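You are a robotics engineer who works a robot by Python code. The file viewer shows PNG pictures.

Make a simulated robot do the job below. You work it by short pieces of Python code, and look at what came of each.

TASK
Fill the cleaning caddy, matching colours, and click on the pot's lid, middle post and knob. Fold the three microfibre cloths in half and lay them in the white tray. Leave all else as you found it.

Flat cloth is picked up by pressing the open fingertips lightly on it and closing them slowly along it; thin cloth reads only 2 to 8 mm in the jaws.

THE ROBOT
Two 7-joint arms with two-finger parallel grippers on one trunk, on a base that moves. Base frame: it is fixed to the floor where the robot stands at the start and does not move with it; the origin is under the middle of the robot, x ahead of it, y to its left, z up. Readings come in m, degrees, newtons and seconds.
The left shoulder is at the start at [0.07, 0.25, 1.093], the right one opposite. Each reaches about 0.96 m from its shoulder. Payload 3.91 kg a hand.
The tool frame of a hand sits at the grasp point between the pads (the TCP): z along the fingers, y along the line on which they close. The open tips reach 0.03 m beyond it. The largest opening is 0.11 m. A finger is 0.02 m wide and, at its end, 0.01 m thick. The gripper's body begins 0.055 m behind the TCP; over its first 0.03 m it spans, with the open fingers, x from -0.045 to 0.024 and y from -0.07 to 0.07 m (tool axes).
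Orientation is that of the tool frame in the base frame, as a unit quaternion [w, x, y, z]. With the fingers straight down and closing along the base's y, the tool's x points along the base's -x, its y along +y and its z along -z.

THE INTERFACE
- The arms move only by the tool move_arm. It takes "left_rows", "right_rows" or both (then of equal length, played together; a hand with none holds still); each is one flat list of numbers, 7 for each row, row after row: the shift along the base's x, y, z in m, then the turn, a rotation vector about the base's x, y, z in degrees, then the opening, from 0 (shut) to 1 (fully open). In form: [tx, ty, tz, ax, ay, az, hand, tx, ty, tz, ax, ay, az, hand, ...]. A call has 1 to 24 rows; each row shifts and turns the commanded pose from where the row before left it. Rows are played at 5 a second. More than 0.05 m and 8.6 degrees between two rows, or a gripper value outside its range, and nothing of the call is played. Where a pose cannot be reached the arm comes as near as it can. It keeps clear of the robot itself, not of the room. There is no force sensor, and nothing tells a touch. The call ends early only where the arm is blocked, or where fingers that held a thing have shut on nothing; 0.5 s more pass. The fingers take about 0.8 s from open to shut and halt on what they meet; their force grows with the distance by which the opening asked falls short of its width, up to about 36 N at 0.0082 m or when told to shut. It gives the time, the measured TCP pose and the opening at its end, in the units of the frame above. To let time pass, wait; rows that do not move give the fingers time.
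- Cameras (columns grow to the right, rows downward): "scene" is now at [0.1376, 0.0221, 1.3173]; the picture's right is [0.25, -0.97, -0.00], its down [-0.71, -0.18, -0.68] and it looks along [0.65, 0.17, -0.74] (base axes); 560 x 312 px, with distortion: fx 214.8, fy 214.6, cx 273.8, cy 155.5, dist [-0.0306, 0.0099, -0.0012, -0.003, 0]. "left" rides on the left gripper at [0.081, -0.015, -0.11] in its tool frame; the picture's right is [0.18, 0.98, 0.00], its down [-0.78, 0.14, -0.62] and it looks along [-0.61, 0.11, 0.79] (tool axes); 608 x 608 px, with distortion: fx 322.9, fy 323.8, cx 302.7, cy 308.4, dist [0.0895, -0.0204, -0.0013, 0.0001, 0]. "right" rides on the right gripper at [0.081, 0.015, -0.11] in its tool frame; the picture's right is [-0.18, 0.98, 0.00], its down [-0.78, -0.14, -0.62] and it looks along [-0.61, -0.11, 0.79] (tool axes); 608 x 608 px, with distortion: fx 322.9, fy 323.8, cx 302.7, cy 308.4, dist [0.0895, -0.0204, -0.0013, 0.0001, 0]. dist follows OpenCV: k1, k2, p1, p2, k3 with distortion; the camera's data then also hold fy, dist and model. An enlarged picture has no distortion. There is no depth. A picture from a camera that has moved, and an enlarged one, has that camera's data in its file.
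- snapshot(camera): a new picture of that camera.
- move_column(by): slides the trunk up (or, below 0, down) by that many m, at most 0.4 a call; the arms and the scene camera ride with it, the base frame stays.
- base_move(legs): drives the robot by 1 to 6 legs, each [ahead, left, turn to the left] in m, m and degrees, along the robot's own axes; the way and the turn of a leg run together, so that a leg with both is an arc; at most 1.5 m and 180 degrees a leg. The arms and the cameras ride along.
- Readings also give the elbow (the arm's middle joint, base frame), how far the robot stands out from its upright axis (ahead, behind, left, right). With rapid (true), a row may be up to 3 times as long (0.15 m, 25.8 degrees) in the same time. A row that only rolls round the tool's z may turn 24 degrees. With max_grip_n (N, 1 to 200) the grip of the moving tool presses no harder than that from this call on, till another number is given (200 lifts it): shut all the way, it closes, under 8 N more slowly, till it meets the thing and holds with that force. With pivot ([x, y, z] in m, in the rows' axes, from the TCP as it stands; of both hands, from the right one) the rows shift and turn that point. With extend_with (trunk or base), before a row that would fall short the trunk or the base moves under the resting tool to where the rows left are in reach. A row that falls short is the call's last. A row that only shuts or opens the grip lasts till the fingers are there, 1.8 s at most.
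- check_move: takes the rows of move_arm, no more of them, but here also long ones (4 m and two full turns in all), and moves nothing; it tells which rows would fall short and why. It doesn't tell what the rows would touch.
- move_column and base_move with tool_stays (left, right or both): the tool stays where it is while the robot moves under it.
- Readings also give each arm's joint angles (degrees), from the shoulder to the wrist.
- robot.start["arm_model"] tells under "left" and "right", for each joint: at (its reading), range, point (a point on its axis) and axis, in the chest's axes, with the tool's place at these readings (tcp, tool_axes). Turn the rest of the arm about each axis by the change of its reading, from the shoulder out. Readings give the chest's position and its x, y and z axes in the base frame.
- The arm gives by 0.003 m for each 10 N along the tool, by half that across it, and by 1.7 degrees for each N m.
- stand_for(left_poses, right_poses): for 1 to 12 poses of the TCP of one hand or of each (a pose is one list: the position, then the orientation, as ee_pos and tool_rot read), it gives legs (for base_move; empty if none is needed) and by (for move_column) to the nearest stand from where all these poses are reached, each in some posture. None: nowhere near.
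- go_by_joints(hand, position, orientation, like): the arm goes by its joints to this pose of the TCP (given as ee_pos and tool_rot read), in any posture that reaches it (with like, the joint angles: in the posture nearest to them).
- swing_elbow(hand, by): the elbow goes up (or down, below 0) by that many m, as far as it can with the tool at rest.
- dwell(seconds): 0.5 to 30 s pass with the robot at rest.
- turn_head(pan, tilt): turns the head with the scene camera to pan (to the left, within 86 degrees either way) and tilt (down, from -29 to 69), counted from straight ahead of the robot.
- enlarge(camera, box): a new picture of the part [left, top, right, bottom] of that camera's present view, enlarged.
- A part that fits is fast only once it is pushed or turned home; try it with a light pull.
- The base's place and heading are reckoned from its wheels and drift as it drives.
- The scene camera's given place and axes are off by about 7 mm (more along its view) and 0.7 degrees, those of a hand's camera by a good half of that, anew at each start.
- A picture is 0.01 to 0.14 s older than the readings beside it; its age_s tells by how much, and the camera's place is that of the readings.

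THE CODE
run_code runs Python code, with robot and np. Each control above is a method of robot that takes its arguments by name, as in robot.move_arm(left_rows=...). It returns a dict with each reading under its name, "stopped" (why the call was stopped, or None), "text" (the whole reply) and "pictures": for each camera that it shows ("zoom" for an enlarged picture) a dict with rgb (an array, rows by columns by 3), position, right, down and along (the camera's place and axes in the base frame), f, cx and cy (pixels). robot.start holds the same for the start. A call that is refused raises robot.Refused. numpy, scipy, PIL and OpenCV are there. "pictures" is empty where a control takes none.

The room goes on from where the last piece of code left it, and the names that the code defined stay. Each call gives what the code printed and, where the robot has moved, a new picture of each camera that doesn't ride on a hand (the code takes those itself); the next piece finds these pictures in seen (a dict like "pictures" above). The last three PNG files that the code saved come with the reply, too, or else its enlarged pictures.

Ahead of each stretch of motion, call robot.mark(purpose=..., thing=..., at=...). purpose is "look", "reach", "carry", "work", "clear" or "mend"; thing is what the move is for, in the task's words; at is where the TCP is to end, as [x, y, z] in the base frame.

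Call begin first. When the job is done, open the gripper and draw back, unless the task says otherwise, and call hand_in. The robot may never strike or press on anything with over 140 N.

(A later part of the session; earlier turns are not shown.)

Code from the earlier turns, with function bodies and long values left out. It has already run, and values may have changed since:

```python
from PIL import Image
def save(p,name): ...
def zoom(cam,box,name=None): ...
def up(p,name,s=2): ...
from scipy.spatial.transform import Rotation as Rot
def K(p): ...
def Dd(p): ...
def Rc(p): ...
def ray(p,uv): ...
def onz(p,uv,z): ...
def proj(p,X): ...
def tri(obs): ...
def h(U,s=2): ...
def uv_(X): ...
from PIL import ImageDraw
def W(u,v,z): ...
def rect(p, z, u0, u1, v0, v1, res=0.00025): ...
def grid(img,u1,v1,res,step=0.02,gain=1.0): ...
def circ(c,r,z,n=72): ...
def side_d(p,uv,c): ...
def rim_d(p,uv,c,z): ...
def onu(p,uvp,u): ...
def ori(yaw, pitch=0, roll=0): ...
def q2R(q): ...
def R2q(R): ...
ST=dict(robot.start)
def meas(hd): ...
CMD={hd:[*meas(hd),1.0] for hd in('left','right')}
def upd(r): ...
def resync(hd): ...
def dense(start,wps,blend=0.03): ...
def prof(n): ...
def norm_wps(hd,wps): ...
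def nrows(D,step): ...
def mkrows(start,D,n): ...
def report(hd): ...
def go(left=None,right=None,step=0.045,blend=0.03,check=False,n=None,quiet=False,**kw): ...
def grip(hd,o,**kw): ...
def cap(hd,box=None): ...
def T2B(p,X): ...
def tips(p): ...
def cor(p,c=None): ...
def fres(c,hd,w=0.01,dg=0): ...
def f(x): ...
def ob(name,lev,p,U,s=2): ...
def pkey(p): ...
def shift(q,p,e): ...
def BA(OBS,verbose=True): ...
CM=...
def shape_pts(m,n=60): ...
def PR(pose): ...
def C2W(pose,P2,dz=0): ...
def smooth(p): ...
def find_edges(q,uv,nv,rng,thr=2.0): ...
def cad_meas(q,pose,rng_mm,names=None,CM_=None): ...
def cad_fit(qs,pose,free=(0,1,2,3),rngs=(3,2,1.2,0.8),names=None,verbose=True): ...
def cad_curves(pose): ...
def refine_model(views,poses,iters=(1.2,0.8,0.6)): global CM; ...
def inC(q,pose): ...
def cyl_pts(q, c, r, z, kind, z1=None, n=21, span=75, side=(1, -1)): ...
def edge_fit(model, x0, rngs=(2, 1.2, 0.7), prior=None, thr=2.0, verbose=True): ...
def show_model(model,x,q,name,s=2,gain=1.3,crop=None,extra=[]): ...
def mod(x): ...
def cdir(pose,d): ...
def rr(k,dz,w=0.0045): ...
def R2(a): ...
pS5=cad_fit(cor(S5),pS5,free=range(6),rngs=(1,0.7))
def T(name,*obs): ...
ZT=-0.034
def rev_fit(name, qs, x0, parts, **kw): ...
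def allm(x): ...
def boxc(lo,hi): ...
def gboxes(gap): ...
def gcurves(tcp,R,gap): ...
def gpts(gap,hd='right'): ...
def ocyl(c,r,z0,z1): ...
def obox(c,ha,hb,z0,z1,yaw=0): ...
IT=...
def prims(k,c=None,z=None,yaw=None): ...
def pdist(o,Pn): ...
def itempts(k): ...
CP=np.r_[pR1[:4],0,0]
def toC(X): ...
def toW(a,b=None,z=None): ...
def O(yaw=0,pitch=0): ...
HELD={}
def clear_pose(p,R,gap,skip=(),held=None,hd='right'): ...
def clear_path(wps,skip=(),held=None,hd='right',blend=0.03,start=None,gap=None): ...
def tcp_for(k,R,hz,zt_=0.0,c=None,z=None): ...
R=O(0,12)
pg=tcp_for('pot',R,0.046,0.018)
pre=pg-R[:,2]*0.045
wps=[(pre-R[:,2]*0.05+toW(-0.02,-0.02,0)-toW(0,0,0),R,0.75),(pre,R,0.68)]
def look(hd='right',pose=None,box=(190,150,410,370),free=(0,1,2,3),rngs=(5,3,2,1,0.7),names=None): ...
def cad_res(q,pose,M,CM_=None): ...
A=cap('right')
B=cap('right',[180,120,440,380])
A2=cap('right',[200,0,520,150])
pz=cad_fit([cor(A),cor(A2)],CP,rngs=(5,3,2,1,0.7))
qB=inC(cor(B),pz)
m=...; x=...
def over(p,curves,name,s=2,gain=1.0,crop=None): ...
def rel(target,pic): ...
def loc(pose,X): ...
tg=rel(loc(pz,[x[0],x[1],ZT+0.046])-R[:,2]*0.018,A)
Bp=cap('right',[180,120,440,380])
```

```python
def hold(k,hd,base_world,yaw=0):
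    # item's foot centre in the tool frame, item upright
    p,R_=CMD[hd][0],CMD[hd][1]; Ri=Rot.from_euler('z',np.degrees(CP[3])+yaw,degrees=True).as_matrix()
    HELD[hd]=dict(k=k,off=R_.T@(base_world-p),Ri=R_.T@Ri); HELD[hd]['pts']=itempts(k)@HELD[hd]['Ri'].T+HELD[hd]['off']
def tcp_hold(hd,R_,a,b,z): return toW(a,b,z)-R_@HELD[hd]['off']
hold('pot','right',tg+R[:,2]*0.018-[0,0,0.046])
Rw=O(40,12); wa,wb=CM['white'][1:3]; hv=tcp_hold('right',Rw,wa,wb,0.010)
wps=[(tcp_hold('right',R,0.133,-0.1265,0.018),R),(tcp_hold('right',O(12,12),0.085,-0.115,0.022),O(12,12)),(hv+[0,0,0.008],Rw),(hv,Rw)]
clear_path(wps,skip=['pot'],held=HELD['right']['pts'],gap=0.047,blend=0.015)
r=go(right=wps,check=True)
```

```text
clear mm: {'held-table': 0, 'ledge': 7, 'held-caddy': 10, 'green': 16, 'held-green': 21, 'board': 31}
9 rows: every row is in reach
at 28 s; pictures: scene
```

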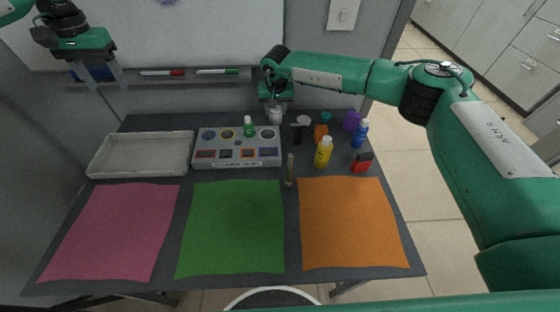

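```python
wps=[(tcp_hold('right',R,0.133,-0.128,0.018),R),(tcp_hold('right',R,0.085,-0.124,0.022),R),(hv+[0,0,0.008],Rw),(hv,Rw)]
clear_path(wps,skip=['pot'],held=HELD['right']['pts'],gap=0.047,blend=0.015)
robot.mark(purpose='carry',thing='white pot',at=(hv-[0,0,0.0366]).tolist())
go(right=wps,blend=0.015,step=0.035)
def views(hd,k,hbox=(170,110,430,370),sw=46,names=None,pose=None):
    global pS5
    A=cap(hd); B=cap(hd,list(hbox))
    pz=cad_fit([cor(A),cor(B)],CP if pose is None else pose,rngs=(5,3,2,1),names=names,verbose=False); pz=cad_fit([cor(A),cor(B)],pz,free=range(6),rngs=(1,0.7),names=names)
    Sf=cap('scene',[188,112,292,170]); pS=cad_fit(cor(Sf),pS5,free=(0,1,2),rngs=(3,2,1,0.7))
    c=proj(cor(cap('scene')),loc(pS,[*CM[k][1:3],0.01])); S=cap('scene',[int(c[0]-sw),int(c[1]-26),int(c[0]+sw+1),int(c[1]+26)])
    return A,B,pz,inC(cor(B),pz),inC(cor(S),pS)
def foot_round(qh,qs,k,r,z0,L=0.02,rngs=(3,1.5,1,0.7),lev=None):
    def mod(x): return [(q,*cyl_pts(q,x,x[3],x[2],'near')) for q in(qh,qs)]+[(q,*cyl_pts(q,x,x[3],x[2]+0.003,'side',x[2]+L)) for q in(qh,qs)]
    x=edge_fit(mod,[*CM[k][1:3],z0,r],rngs=rngs); print('to go mm',((np.array(CM[k][1:3])-x[:2])*1000).round(2),'height',round(x[2]*1000,1))
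    show_model(mod,x,qh,'za.png',gain=1.2); show_model(mod,x,qs,'zb.png',gain=1.2); return x
A,B,pz,qh,qs=views('right','white'); x=foot_round(qh,qs,'white',0.0242,0.010)
print('tcp in caddy',(A['tcp']-pz[:3])@PR(pz),'pred foot',(A['tcp']+A['R']@HELD['right']['off']-pz[:3])@PR(pz))
```

```text
clear mm: {'held-table': 0, 'held-caddy': 10, 'ledge': 15, 'green': 16, 'held-green': 21, 'board': 31}
right at [0.7901 0.3324 0.873 ] uv [ 0.8226 -0.2411] err mm [-0.7 -2.3  0.8] deg [-0.16  0.1  -0.11] gap 0.0466 t 31.3
caddy [ 0.7883 -0.1409  0.7991] yaw 39.25 tilt [0.38 0.32] n 537 med 0.15
caddy [ 0.7945 -0.1432  0.802 ] yaw 39.06 tilt [-0.16  0.04] n 612 med 0.1
fit [ 0.0362 -0.0979  0.0095  0.0242] n 79 of 82 med mm 0.075
to go mm [0.28 1.5 ] height 9.5
tcp in caddy [ 0.0341 -0.0995  0.0748] pred foot [ 0.0368 -0.0977  0.0112]
at 31 s; pictures: scene, za.png, zb.png
```

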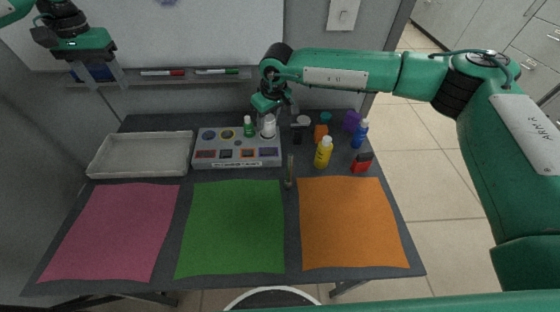

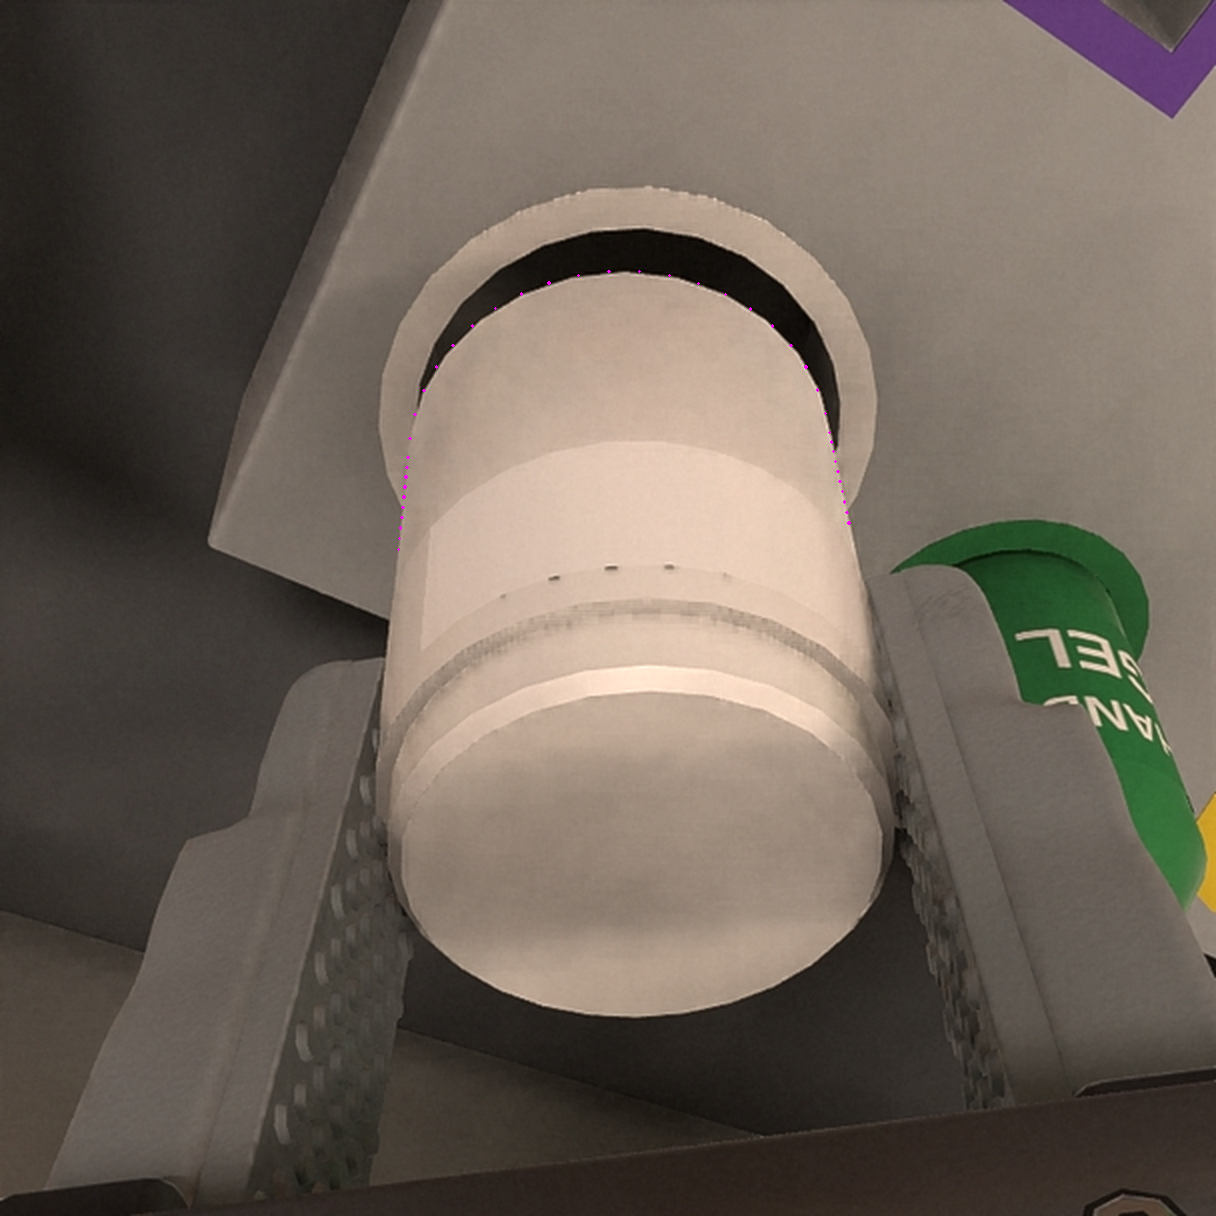

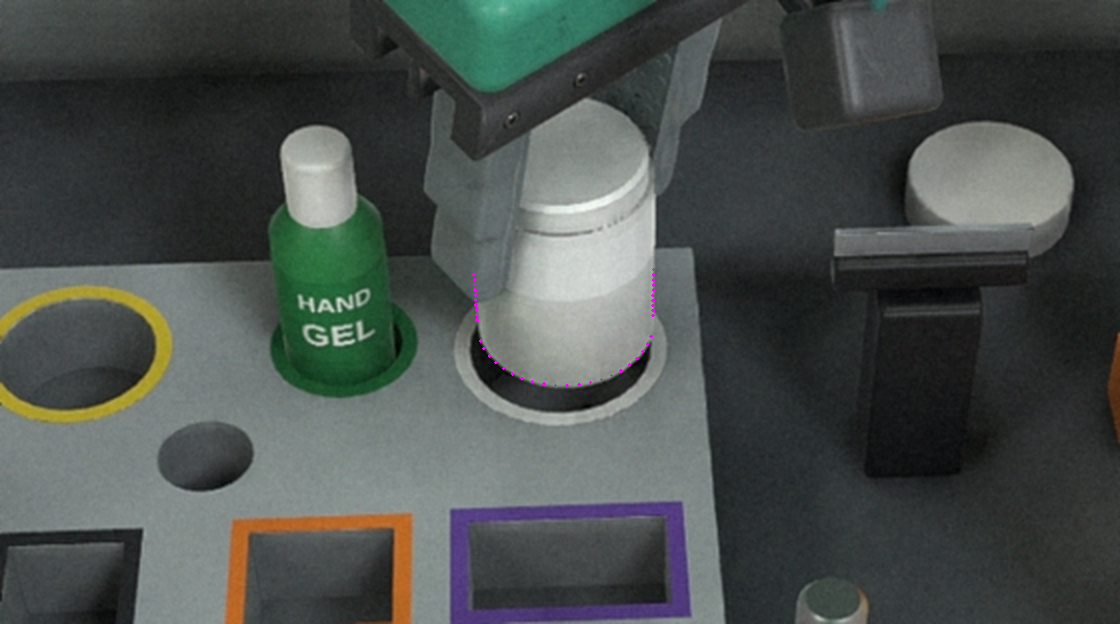

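```python
def tcpC(hd,pose,names=None):
    A=cap(hd); pz=cad_fit(cor(A),pose,free=(0,1,2,3),rngs=(3,2,1,0.7),names=names,verbose=False); return (A['tcp']-pz[:3])@PR(pz),A,pz
def insert(hd,d,hgt,pz,A,depth=0.0266,dyaw=0,first=0.004,extra=0.0012):
    t0=(A['tcp']-pz[:3])@PR(pz); p0=CMD[hd][0].copy(); dv=cdir(pz,[d[0],d[1],0])
    Rn=Rot.from_euler('z',dyaw,degrees=True).as_matrix()@CMD[hd][1]
    go(**{hd:[(p0+dv+[0,0,-max(hgt-0.006,0.001)],Rn),(p0+dv+[0,0,-hgt-first],)]},n=4,blend=0.002,quiet=True)
    t1,A1,p1=tcpC(hd,pz); e=t1-t0-[d[0],d[1],-hgt-first]; print('entry off mm',(e*1000).round(1))
    if e[2]>0.002: print('NOT ENTERED'); return False
    left_=depth-(t0[2]-t1[2]-hgt)
    go(**{hd:[(CMD[hd][0]+[0,0,-left_-extra],)]},step=0.011,quiet=True)
    t2,A2,p2=tcpC(hd,p1); print('depth mm',round((t0[2]-t2[2]-hgt)*1000,1),'side',((t2-t0)[:2]-d)*1000); report(hd)
    return True
ok=insert('right',np.array(CM['white'][1:3])-x[:2],x[2],pz,A)
B2=cap('right',[170,110,430,370]); over(B2,[],'za.png',gain=1.1)
```

```text
entry off mm [ 0.3  0.4 -0. ]
depth mm 25.6 side [0.2221 0.2899]
right at [0.7893 0.3335 0.8381] uv [ 0.8227 -0.2397] err mm [-0.7 -2.5  3.2] deg [-0.08  0.18 -0.1 ] gap 0.0466 t 33.4
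at 33 s; pictures: scene, za.png
```

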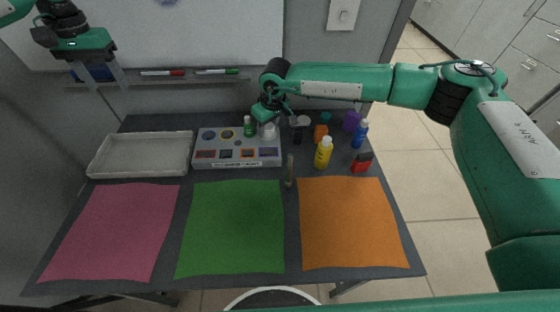

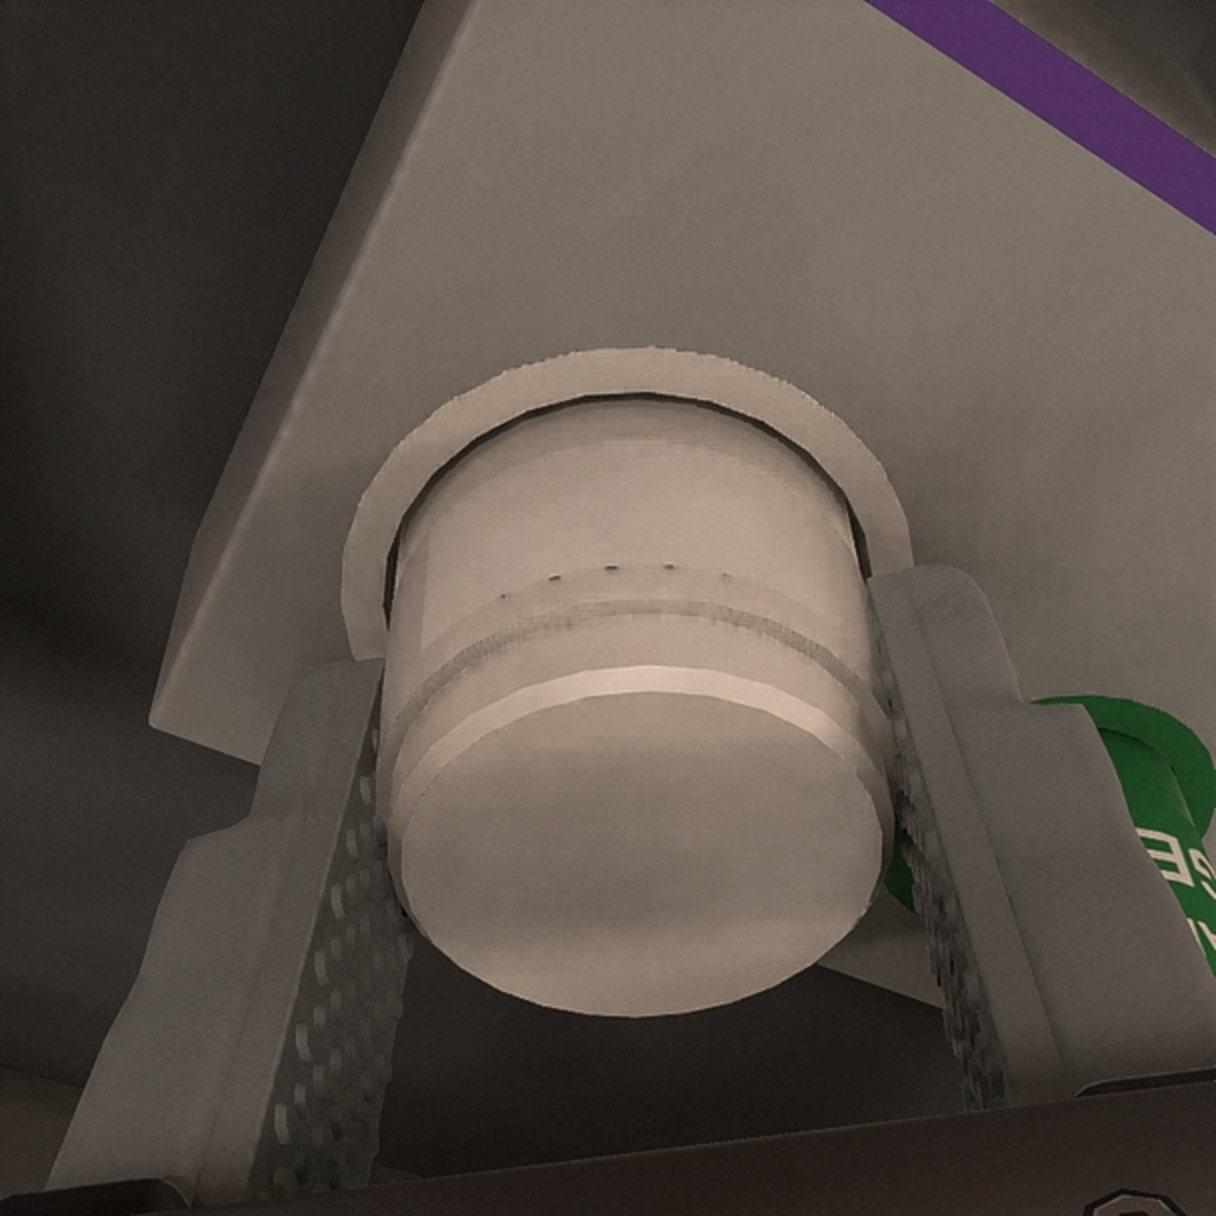

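```python
def release(hd,gap,thing,at,k=None,well=None,yaw=0):
    robot.mark(purpose='clear',thing=thing,at=np.array(at).tolist())
    go(**{hd:[(CMD[hd][0]+[0,0,0.002],None,gap/0.11)]},n=2,quiet=True)
    if k: IT[k]['c']=list(CM[well or k][1:3]); IT[k]['z']=-0.0266; IT[k]['yaw']=yaw
    HELD.pop(hd,None)
p0=CMD['right'][0].copy()
release('right',0.057,'white pot',p0+[0,0,0.06],'pot','white')
R=O(0,0); pg=tcp_for('yellow',R,0.094); pre=pg+[0,0,0.062]
p0=CMD['right'][0]
wps=[(p0+[0,0,0.06],None,0.52),(toW(-0.01,-0.17,0.135),O(20,6),0.58),(pre+[0,0,0.008],R,0.62),(pre,R,0.62)]
clear_path(wps,blend=0.015); clear_path(wps+[(pg,)],skip=['yellow','pot'],blend=0.015)
robot.mark(purpose='reach',thing='yellow bottle',at=pg.tolist())
go(right=wps,blend=0.015)
def prelook(hd,box=(170,90,430,350),names=None):
    A=cap(hd); B=cap(hd,list(box))
    pz=cad_fit([cor(A)],CP,rngs=(5,3,2,1,0.7),names=names)
    return A,B,pz,inC(cor(B),pz)
A,B,pz,qB=prelook('right')
x,m=rev_fit('yellow',[qB],[*IT['yellow']['c'],0.0212,ZT,0.0122,0.0817],lambda x,q:[(x[2],x[3],'near'),(x[2],x[3]+0.005,'side',0.045),(x[4],x[5],'far')],prior=lambda x:[(x[3]-ZT-0.001)/0.0002,(x[5]-0.0817)/0.001],rngs=(3,2,1,0.7))
show_model(m,x,qB,'za.png',gain=1.2,extra=[(t-pz[:3])@PR(pz) for t in tips(B)]); over(cor(A),cad_curves(pz),'zb.png',gain=1.1,s=1)
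```

```text
clear mm: {'pot': 3, 'caddy': 7, 'green': 13, 'yellow': 19, 'black': 34, 'table': 41}
clear mm: {'caddy': 7, 'green': 13, 'black': 34, 'table': 41, 'red': 45, 'post': 61}
right at [0.8112 0.1425 0.9218] uv [ 0.719  -0.4016] err mm [-0.3 -1.9  1.3] deg [-0.07 -0.15 -0.18] gap 0.0666 t 36.6
caddy [ 0.7882 -0.1412  0.8   ] yaw 39.32 tilt [0. 0.] n 142 med 0.2
yellow fit [-0.0706 -0.2588  0.0211 -0.033   0.0118  0.0815] n 64 of 62 med mm 0.092
at 37 s; pictures: scene, za.png, zb.png
```

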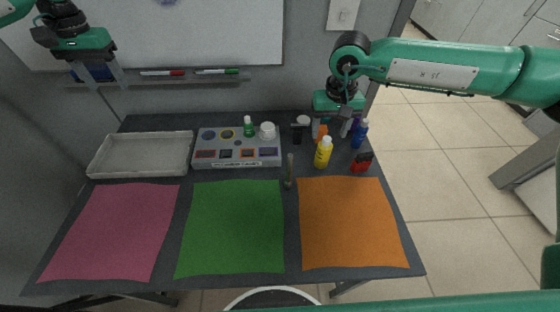

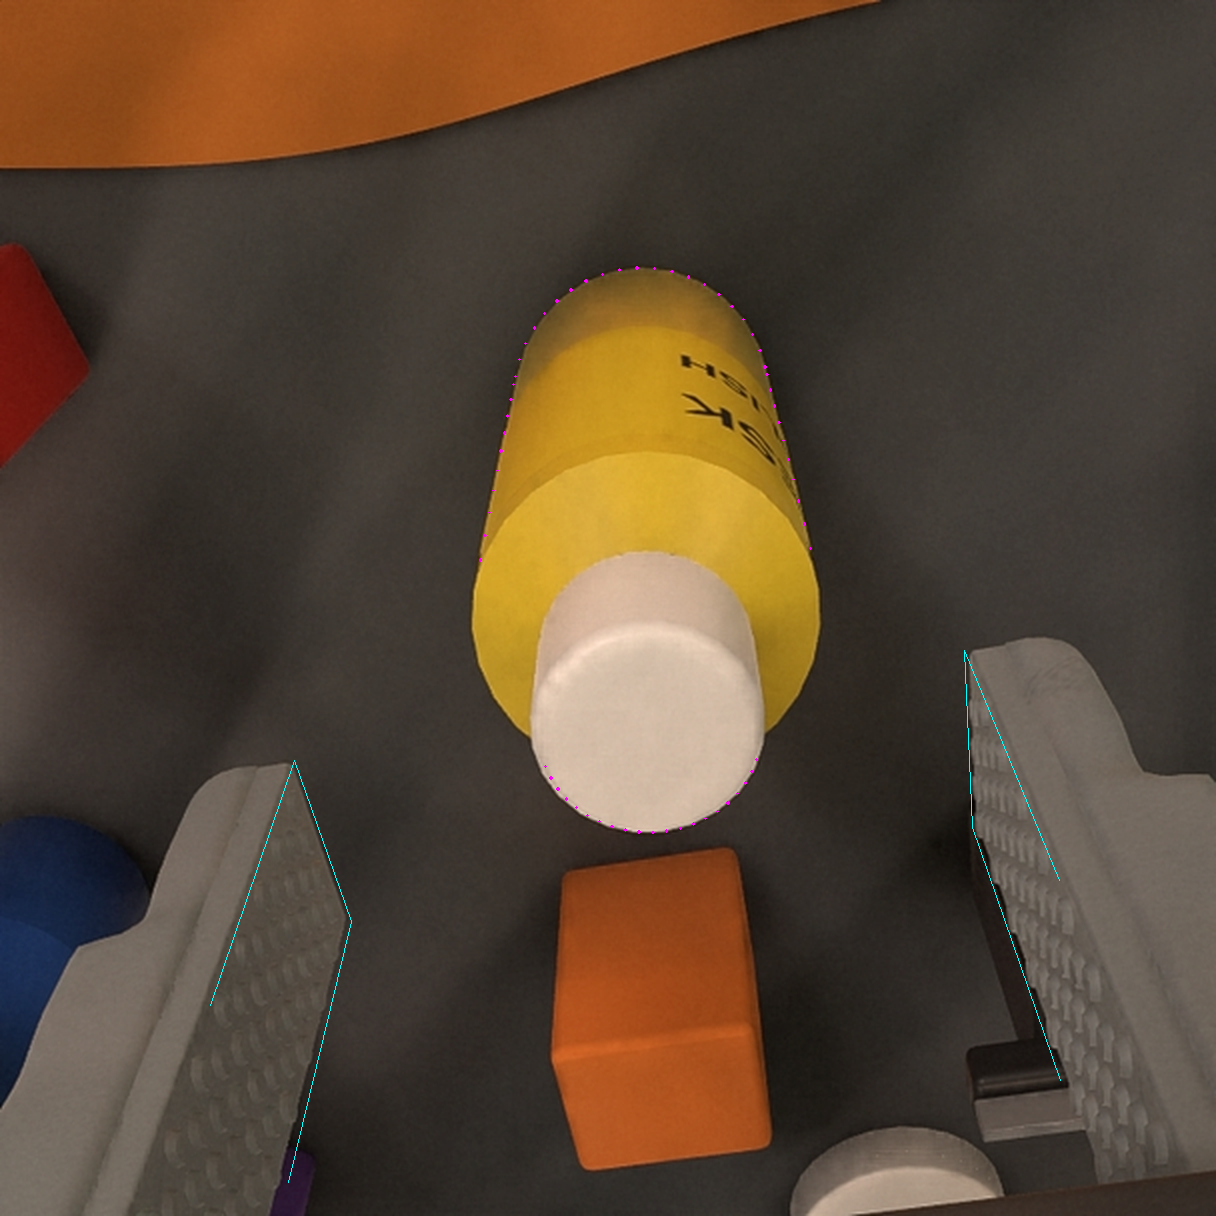

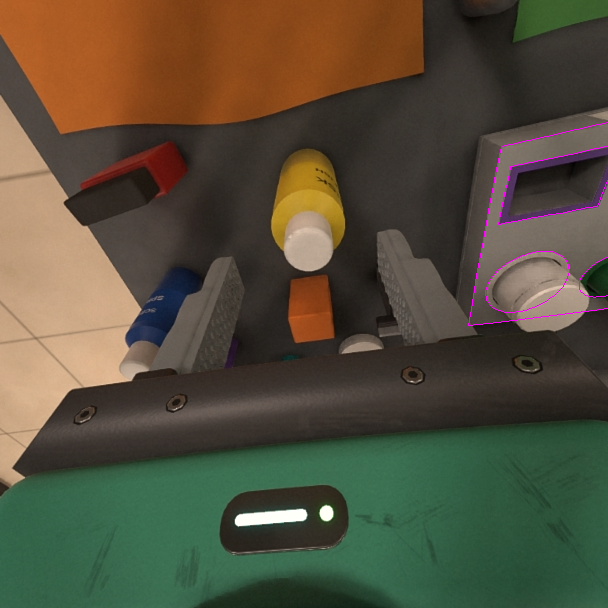

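```python
tg=rel(loc(pz,[x[0],x[1],ZT+0.092]),A); print((tg-pg)*1000)
go(right=[(tg,R,0.56)],step=0.03)
grip('right',0.0,max_grip_n=25)
hold('yellow','right',tg-[0,0,0.092])
EO=np.array([-0.0008,0.0014,0.0008])  # what the last hover was short by
Rw=O(10,0); wa,wb=CM['yellow'][1:3]; hv=tcp_hold('right',Rw,wa,wb,0.010)+cdir(CP,[0,0.0015,0])
wps=[(tcp_hold('right',R,-0.07,-0.25,0.03),R),(tcp_hold('right',R,-0.055,-0.12,0.032),R),(tcp_hold('right',Rw,-0.025,0.0,0.03),Rw),(hv+[0,0,0.012],Rw),(hv,Rw)]
clear_path(wps,skip=['yellow'],held=HELD['right']['pts'],gap=0.042,blend=0.02)
robot.mark(purpose='carry',thing='yellow bottle',at=(hv-[0,0,0.0366]).tolist())
go(right=wps,blend=0.02)
A,B,pz,qh,qs=views('right','yellow'); x=foot_round(qh,qs,'yellow',0.0212,0.010)
print('pred foot',(A['tcp']+A['R']@HELD['right']['off']-pz[:3])@PR(pz), ST['right_joint angles'])
```

```text
[-1.3725  0.6337 -1.8333]
right at [0.8088 0.1426 0.8577] uv [ 0.7173 -0.4001] err mm [-1.3 -2.4  1. ] deg [-0.22 -0.08 -0.03] gap 0.0626 t 37.8
right at [0.8096 0.1427 0.8583] uv [ 0.7179 -0.4005] err mm [-0.5 -2.3  1.6] deg [ 0.    0.   -0.03] gap 0.0411 t 39.4
clear mm: {'held-table': 0, 'held-caddy': 10, 'held-green': 29, 'green': 30, 'ledge': 31, 'held-pot': 38}
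right at [0.7074 0.4452 0.9017] uv [ 0.8297 -0.1014] err mm [-1.1 -1.2  1.2] deg [ 0.2  -0.16 -0.15] gap 0.0411 t 42.0
caddy [ 0.7901 -0.1424  0.7981] yaw 39.16 tilt [ 0.43 -0.17] n 594 med 0.17
caddy [ 0.7944 -0.1433  0.8021] yaw 39.06 tilt [-0.16  0.04] n 587 med 0.1
fit [0.0404 0.0411 0.0101 0.0211] n 82 of 82 med mm 0.084
to go mm [ 0.   -2.81] height 10.1
pred foot [0.0401 0.0411 0.0112] [93.5, -5.6, -95.8, 58.3, -84.2, 86.3, -126.0]
at 42 s; pictures: scene, za.png, zb.png
```

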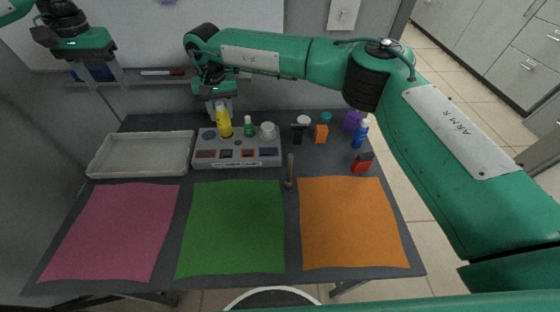

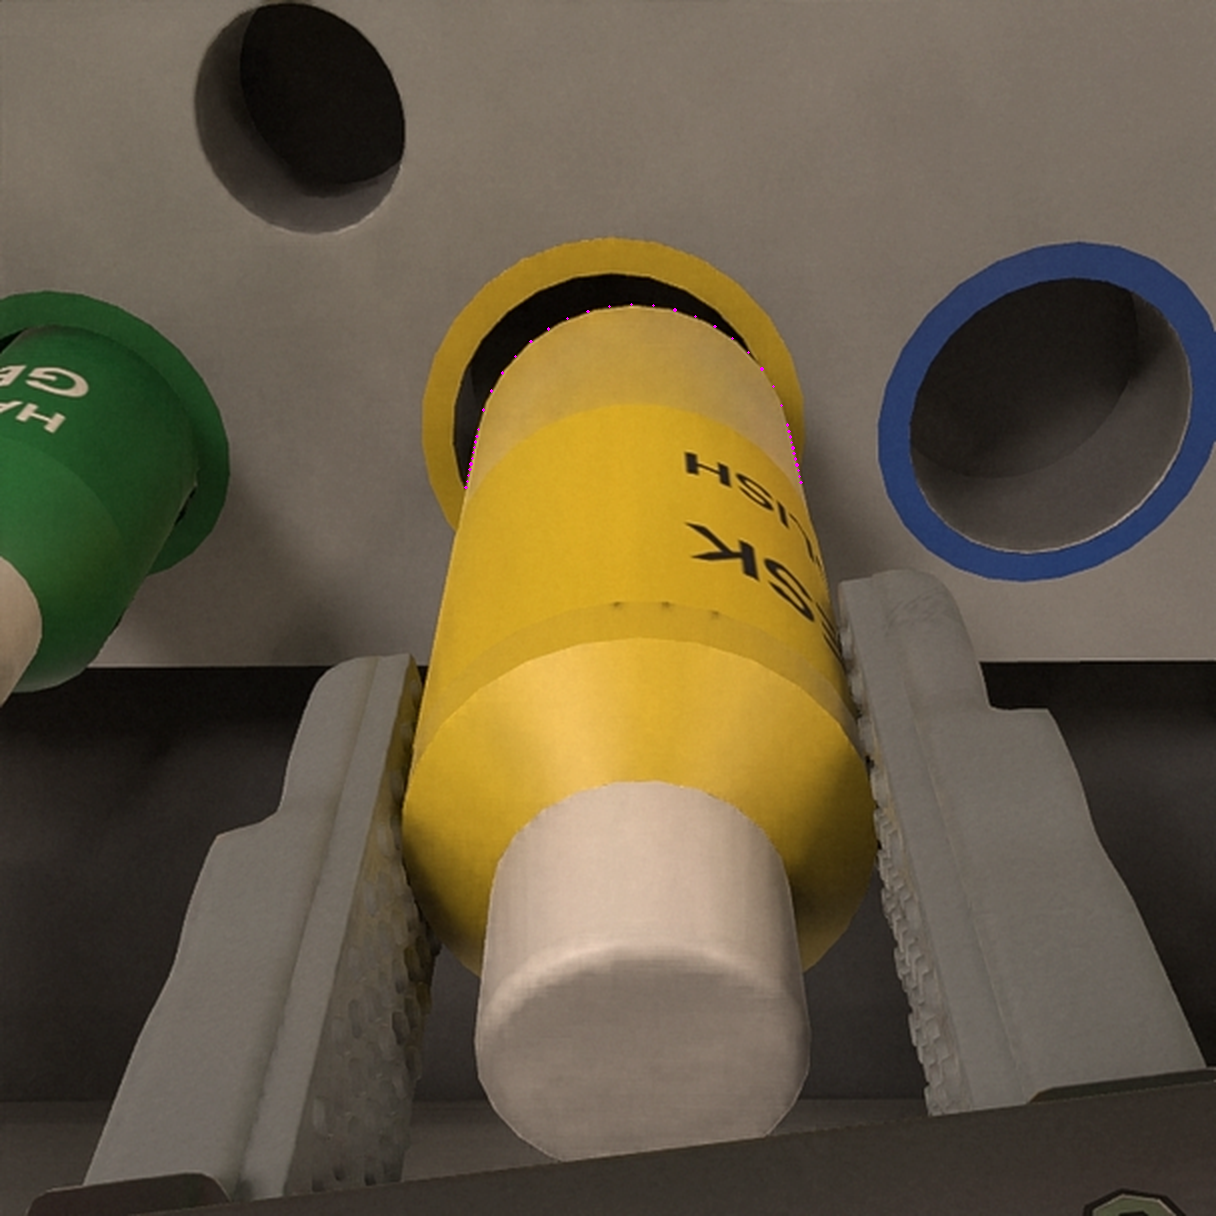

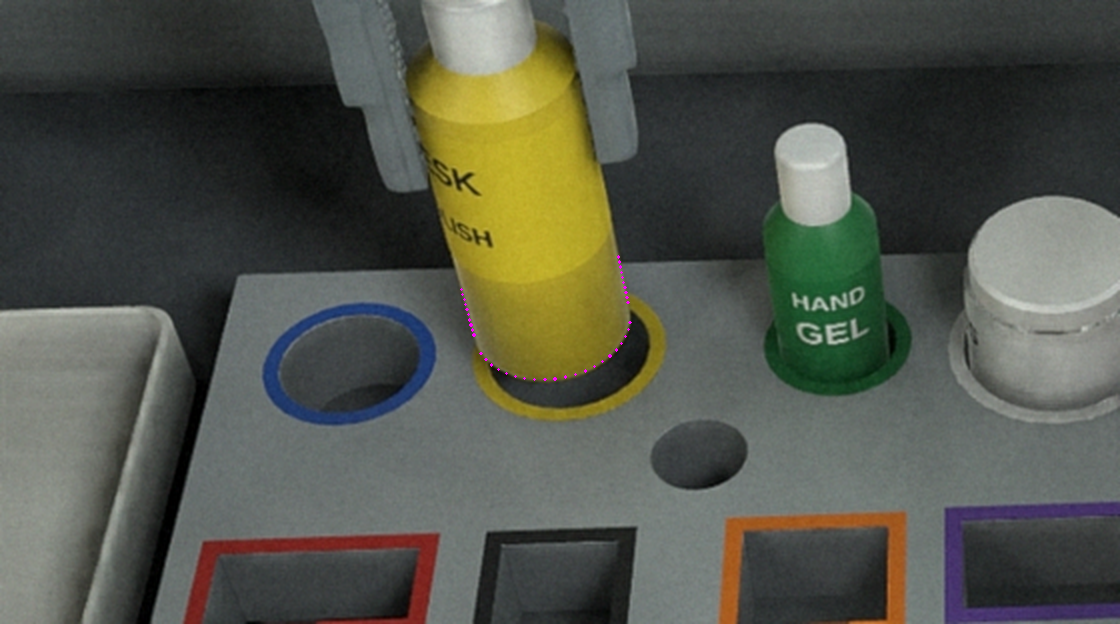

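```python
ok=insert('right',np.array(CM['yellow'][1:3])-x[:2],x[2],pz,A,depth=0.026)
if ok:
    p0=CMD['right'][0].copy()
    release('right',0.054,'yellow bottle',p0+[0,0,0.07],'yellow')
    R=O(0,0); pg=tcp_for('blue',R,0.088); pre=pg+[0,0,0.064]
    p0=CMD['right'][0]
    wps=[(p0+[0,0,0.08],None,0.5),(toW(0.0,-0.2,0.15),R,0.55),(pre+[0,0,0.012],R,0.55),(pre,R,0.55)]
    clear_path(wps,blend=0.02); clear_path(wps+[(pg,)],skip=['yellow','blue'],blend=0.02)
    robot.mark(purpose='reach',thing='blue bottle',at=pg.tolist())
    go(right=wps,blend=0.02)
    A=cap('right'); B=cap('right',[170,90,430,350]); pz=CP.copy(); qB=inC(cor(B),pz)
    x,m=rev_fit('blue',[qB],[*IT['blue']['c'],0.0176,ZT,0.0097,0.0766],lambda x,q:[(x[2],x[3],'near'),(x[2],x[3]+0.005,'side',0.04),(x[4],x[5],'far')],prior=lambda x:[(x[3]-ZT-0.002)/0.0002,(x[5]-0.0776)/0.001],rngs=(4,2,1,0.7))
    show_model(m,x,qB,'za.png',gain=1.2,extra=[(t-pz[:3])@PR(pz) for t in tips(B)]); over(cor(A),[],'zb.png',gain=1.1,s=1)
```

```text
entry off mm [ 0.1  0.  -0. ]
depth mm 25.8 side [0.3278 0.1049]
right at [0.7091 0.4429 0.8659] uv [ 0.8295 -0.1042] err mm [-1.2 -1.3  2.6] deg [ 0.35 -0.22 -0.15] gap 0.0411 t 44.1
clear mm: {'yellow': 5, 'green': 15, 'blue': 23, 'ledge': 31, 'caddy': 37, 'black': 66}
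clear mm: {'green': 15, 'ledge': 31, 'caddy': 37, 'purple': 49, 'table': 58, 'orange': 60}
right at [0.9533 0.0858 0.9178] uv [ 0.7935 -0.5353] err mm [-1.  -1.4  1.3] deg [-0.11 -0.04  0.08] gap 0.0602 t 49.3
blue fit [ 0.0017 -0.3932  0.018  -0.032   0.0098  0.0775] n 62 of 62 med mm 0.079
at 49 s; pictures: scene, za.png, zb.png
```

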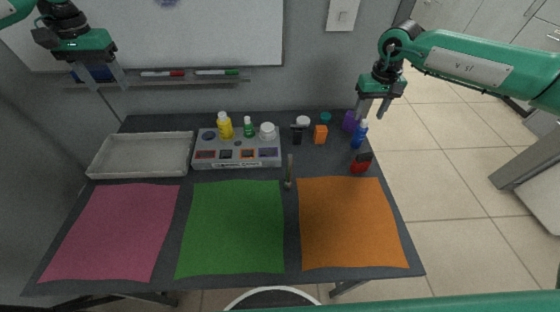

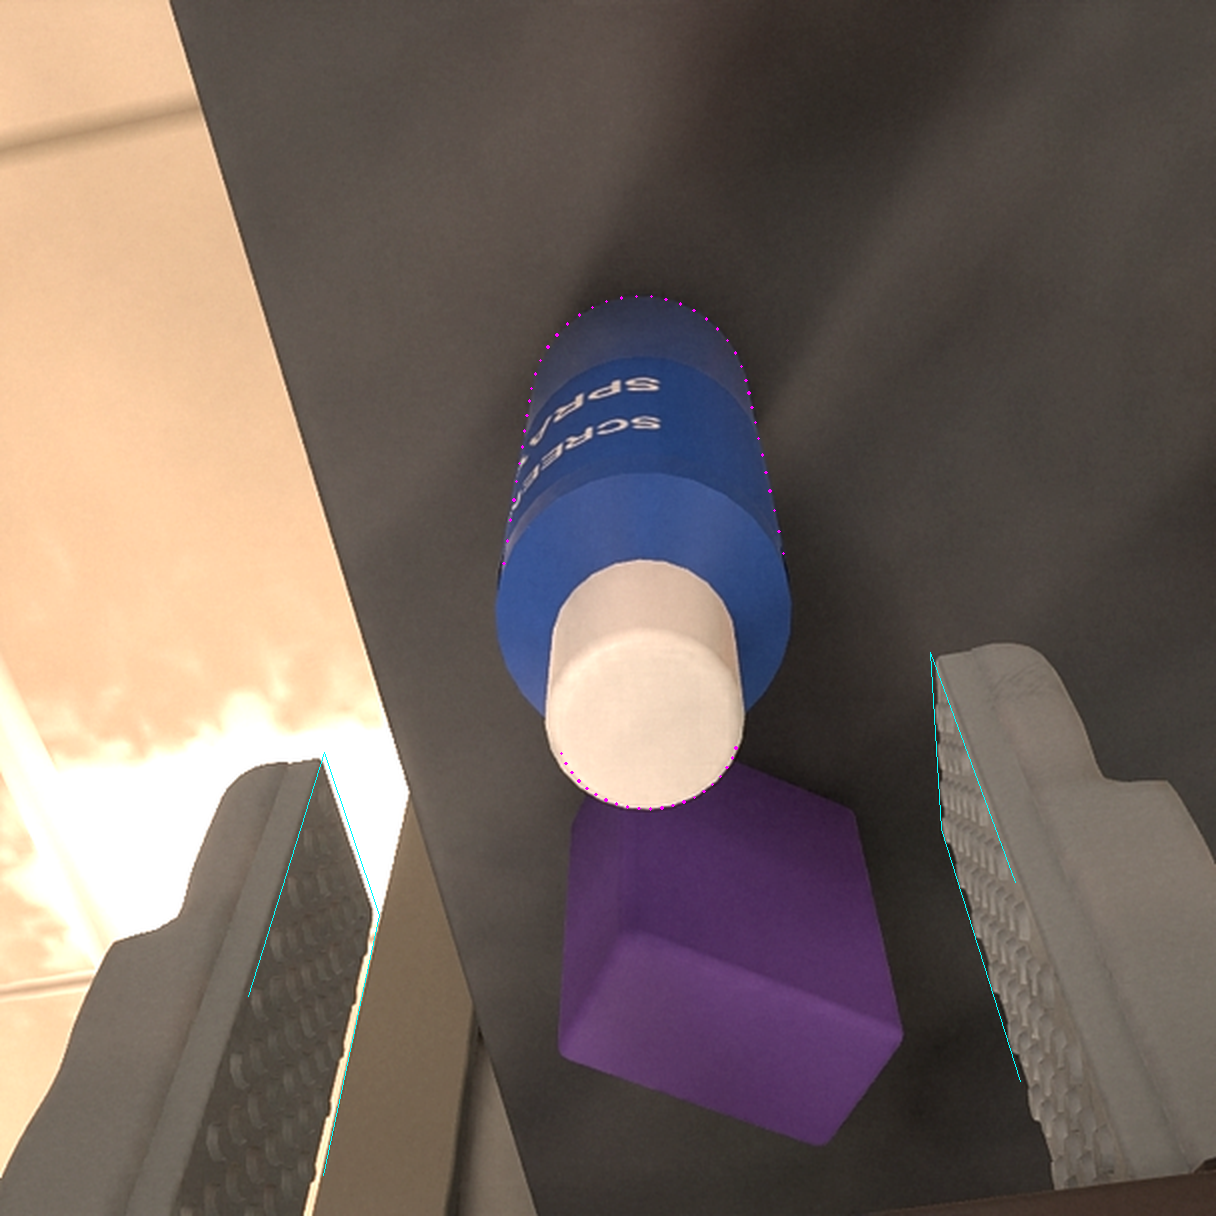

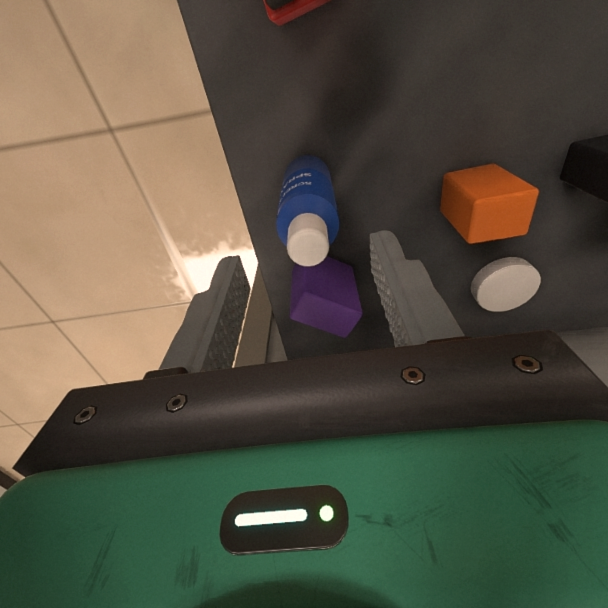

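```python
tg=rel(loc(pz,[x[0],x[1],ZT+0.001+0.086]),A); print((tg-pg)*1000)
go(right=[(tg,R,0.5)],step=0.03)
grip('right',0.0,max_grip_n=25)
hold('blue','right',tg-[0,0,0.086])
Rw=O(35,0); wa,wb=CM['blue'][1:3]; hv=tcp_hold('right',Rw,wa,wb,0.010)+cdir(CP,[0,-0.0015,0])
wps=[(tcp_hold('right',R,-0.003,-0.39,0.03),R),(tcp_hold('right',O(5),-0.05,-0.27,0.035),O(5)),(tcp_hold('right',O(18),-0.05,-0.08,0.033),O(18)),(tcp_hold('right',Rw,-0.03,0.085,0.03),Rw),(hv+[0,0,0.012],Rw),(hv,Rw)]
clear_path(wps,skip=['blue'],held=HELD['right']['pts'],gap=0.036,blend=0.02)
clear_path([(hv-[0,0,0.036],)],skip=['blue'],gap=0.046,start=[hv,Rw,0.4])
r=go(right=wps,blend=0.02,check=True)
```

```text
[-1.2578  0.5551 -2.2501]
right at [0.9523 0.0859 0.8511] uv [ 0.7927 -0.5346] err mm [-0.8 -1.8  0.8] deg [ 0.08 -0.22 -0.03] gap 0.0541 t 50.5
right at [0.9522 0.0862 0.8514] uv [ 0.7928 -0.5343] err mm [-0.9 -1.5  1.1] deg [ 0.18  0.18 -0.03] gap 0.0354 t 52.0
clear mm: {'held-table': 0, 'yellow': 9, 'held-caddy': 10, 'ledge': 16, 'held-yellow': 20, 'held-orange': 39}
clear mm: {'yellow': 2, 'ledge': 16, 'caddy': 30, 'table': 64, 'green': 77, 'board': 83}
16 rows: every row is in reach
at 52 s; pictures: scene
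```

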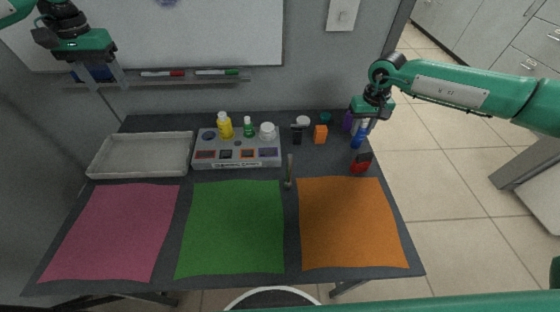

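```python
Rw=O(52,0); hv=tcp_hold('right',Rw,wa,wb,0.010)+cdir(CP,[0,-0.0015,0])
wps=[(tcp_hold('right',R,-0.003,-0.39,0.03),R),(tcp_hold('right',O(5),-0.05,-0.27,0.035),O(5)),(tcp_hold('right',O(25),-0.05,-0.08,0.033),O(25)),(tcp_hold('right',Rw,-0.035,0.095,0.03),Rw),(hv+[0,0,0.012],Rw),(hv,Rw)]
clear_path(wps,skip=['blue'],held=HELD['right']['pts'],gap=0.036,blend=0.02)
clear_path([(hv-[0,0,0.036],)],skip=['blue'],gap=0.046,start=[hv,Rw,0.4])
r=go(right=wps,blend=0.02,check=True)
if 'every row' in r['text']:
    robot.mark(purpose='carry',thing='blue bottle',at=(hv-[0,0,0.0366]).tolist())
    go(right=wps,blend=0.02)
    A,B,pz,qh,qs=views('right','blue'); x=foot_round(qh,qs,'blue',0.018,0.010)
    print('pred foot',(A['tcp']+A['R']@HELD['right']['off']-pz[:3])@PR(pz), ST['right_joint angles'])
```

```text
clear mm: {'held-table': 0, 'held-caddy': 10, 'ledge': 13, 'yellow': 15, 'held-yellow': 20, 'held-orange': 39}
clear mm: {'ledge': 13, 'yellow': 13, 'caddy': 30, 'table': 64, 'board': 80, 'green': 87}
17 rows: every row is in reach
right at [0.67   0.4879 0.8959] uv [ 0.8276 -0.0446] err mm [-0.7 -1.6  1.4] deg [ 0.    0.   -0.05] gap 0.0354 t 56.4
caddy [ 0.7897 -0.1419  0.7977] yaw 39.2 tilt [0.62 0.26] n 331 med 0.11
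caddy [ 0.7945 -0.1434  0.8021] yaw 39.06 tilt [-0.16  0.04] n 568 med 0.1
fit [0.0377 0.0973 0.01   0.018 ] n 72 of 82 med mm 0.063
to go mm [0.69 1.27] height 10.0
pred foot [0.0381 0.0973 0.011 ] [91.8, -15.1, -94.3, 46.2, -85.6, 87.6, -170.6]
at 56 s; pictures: scene, za.png, zb.png
```

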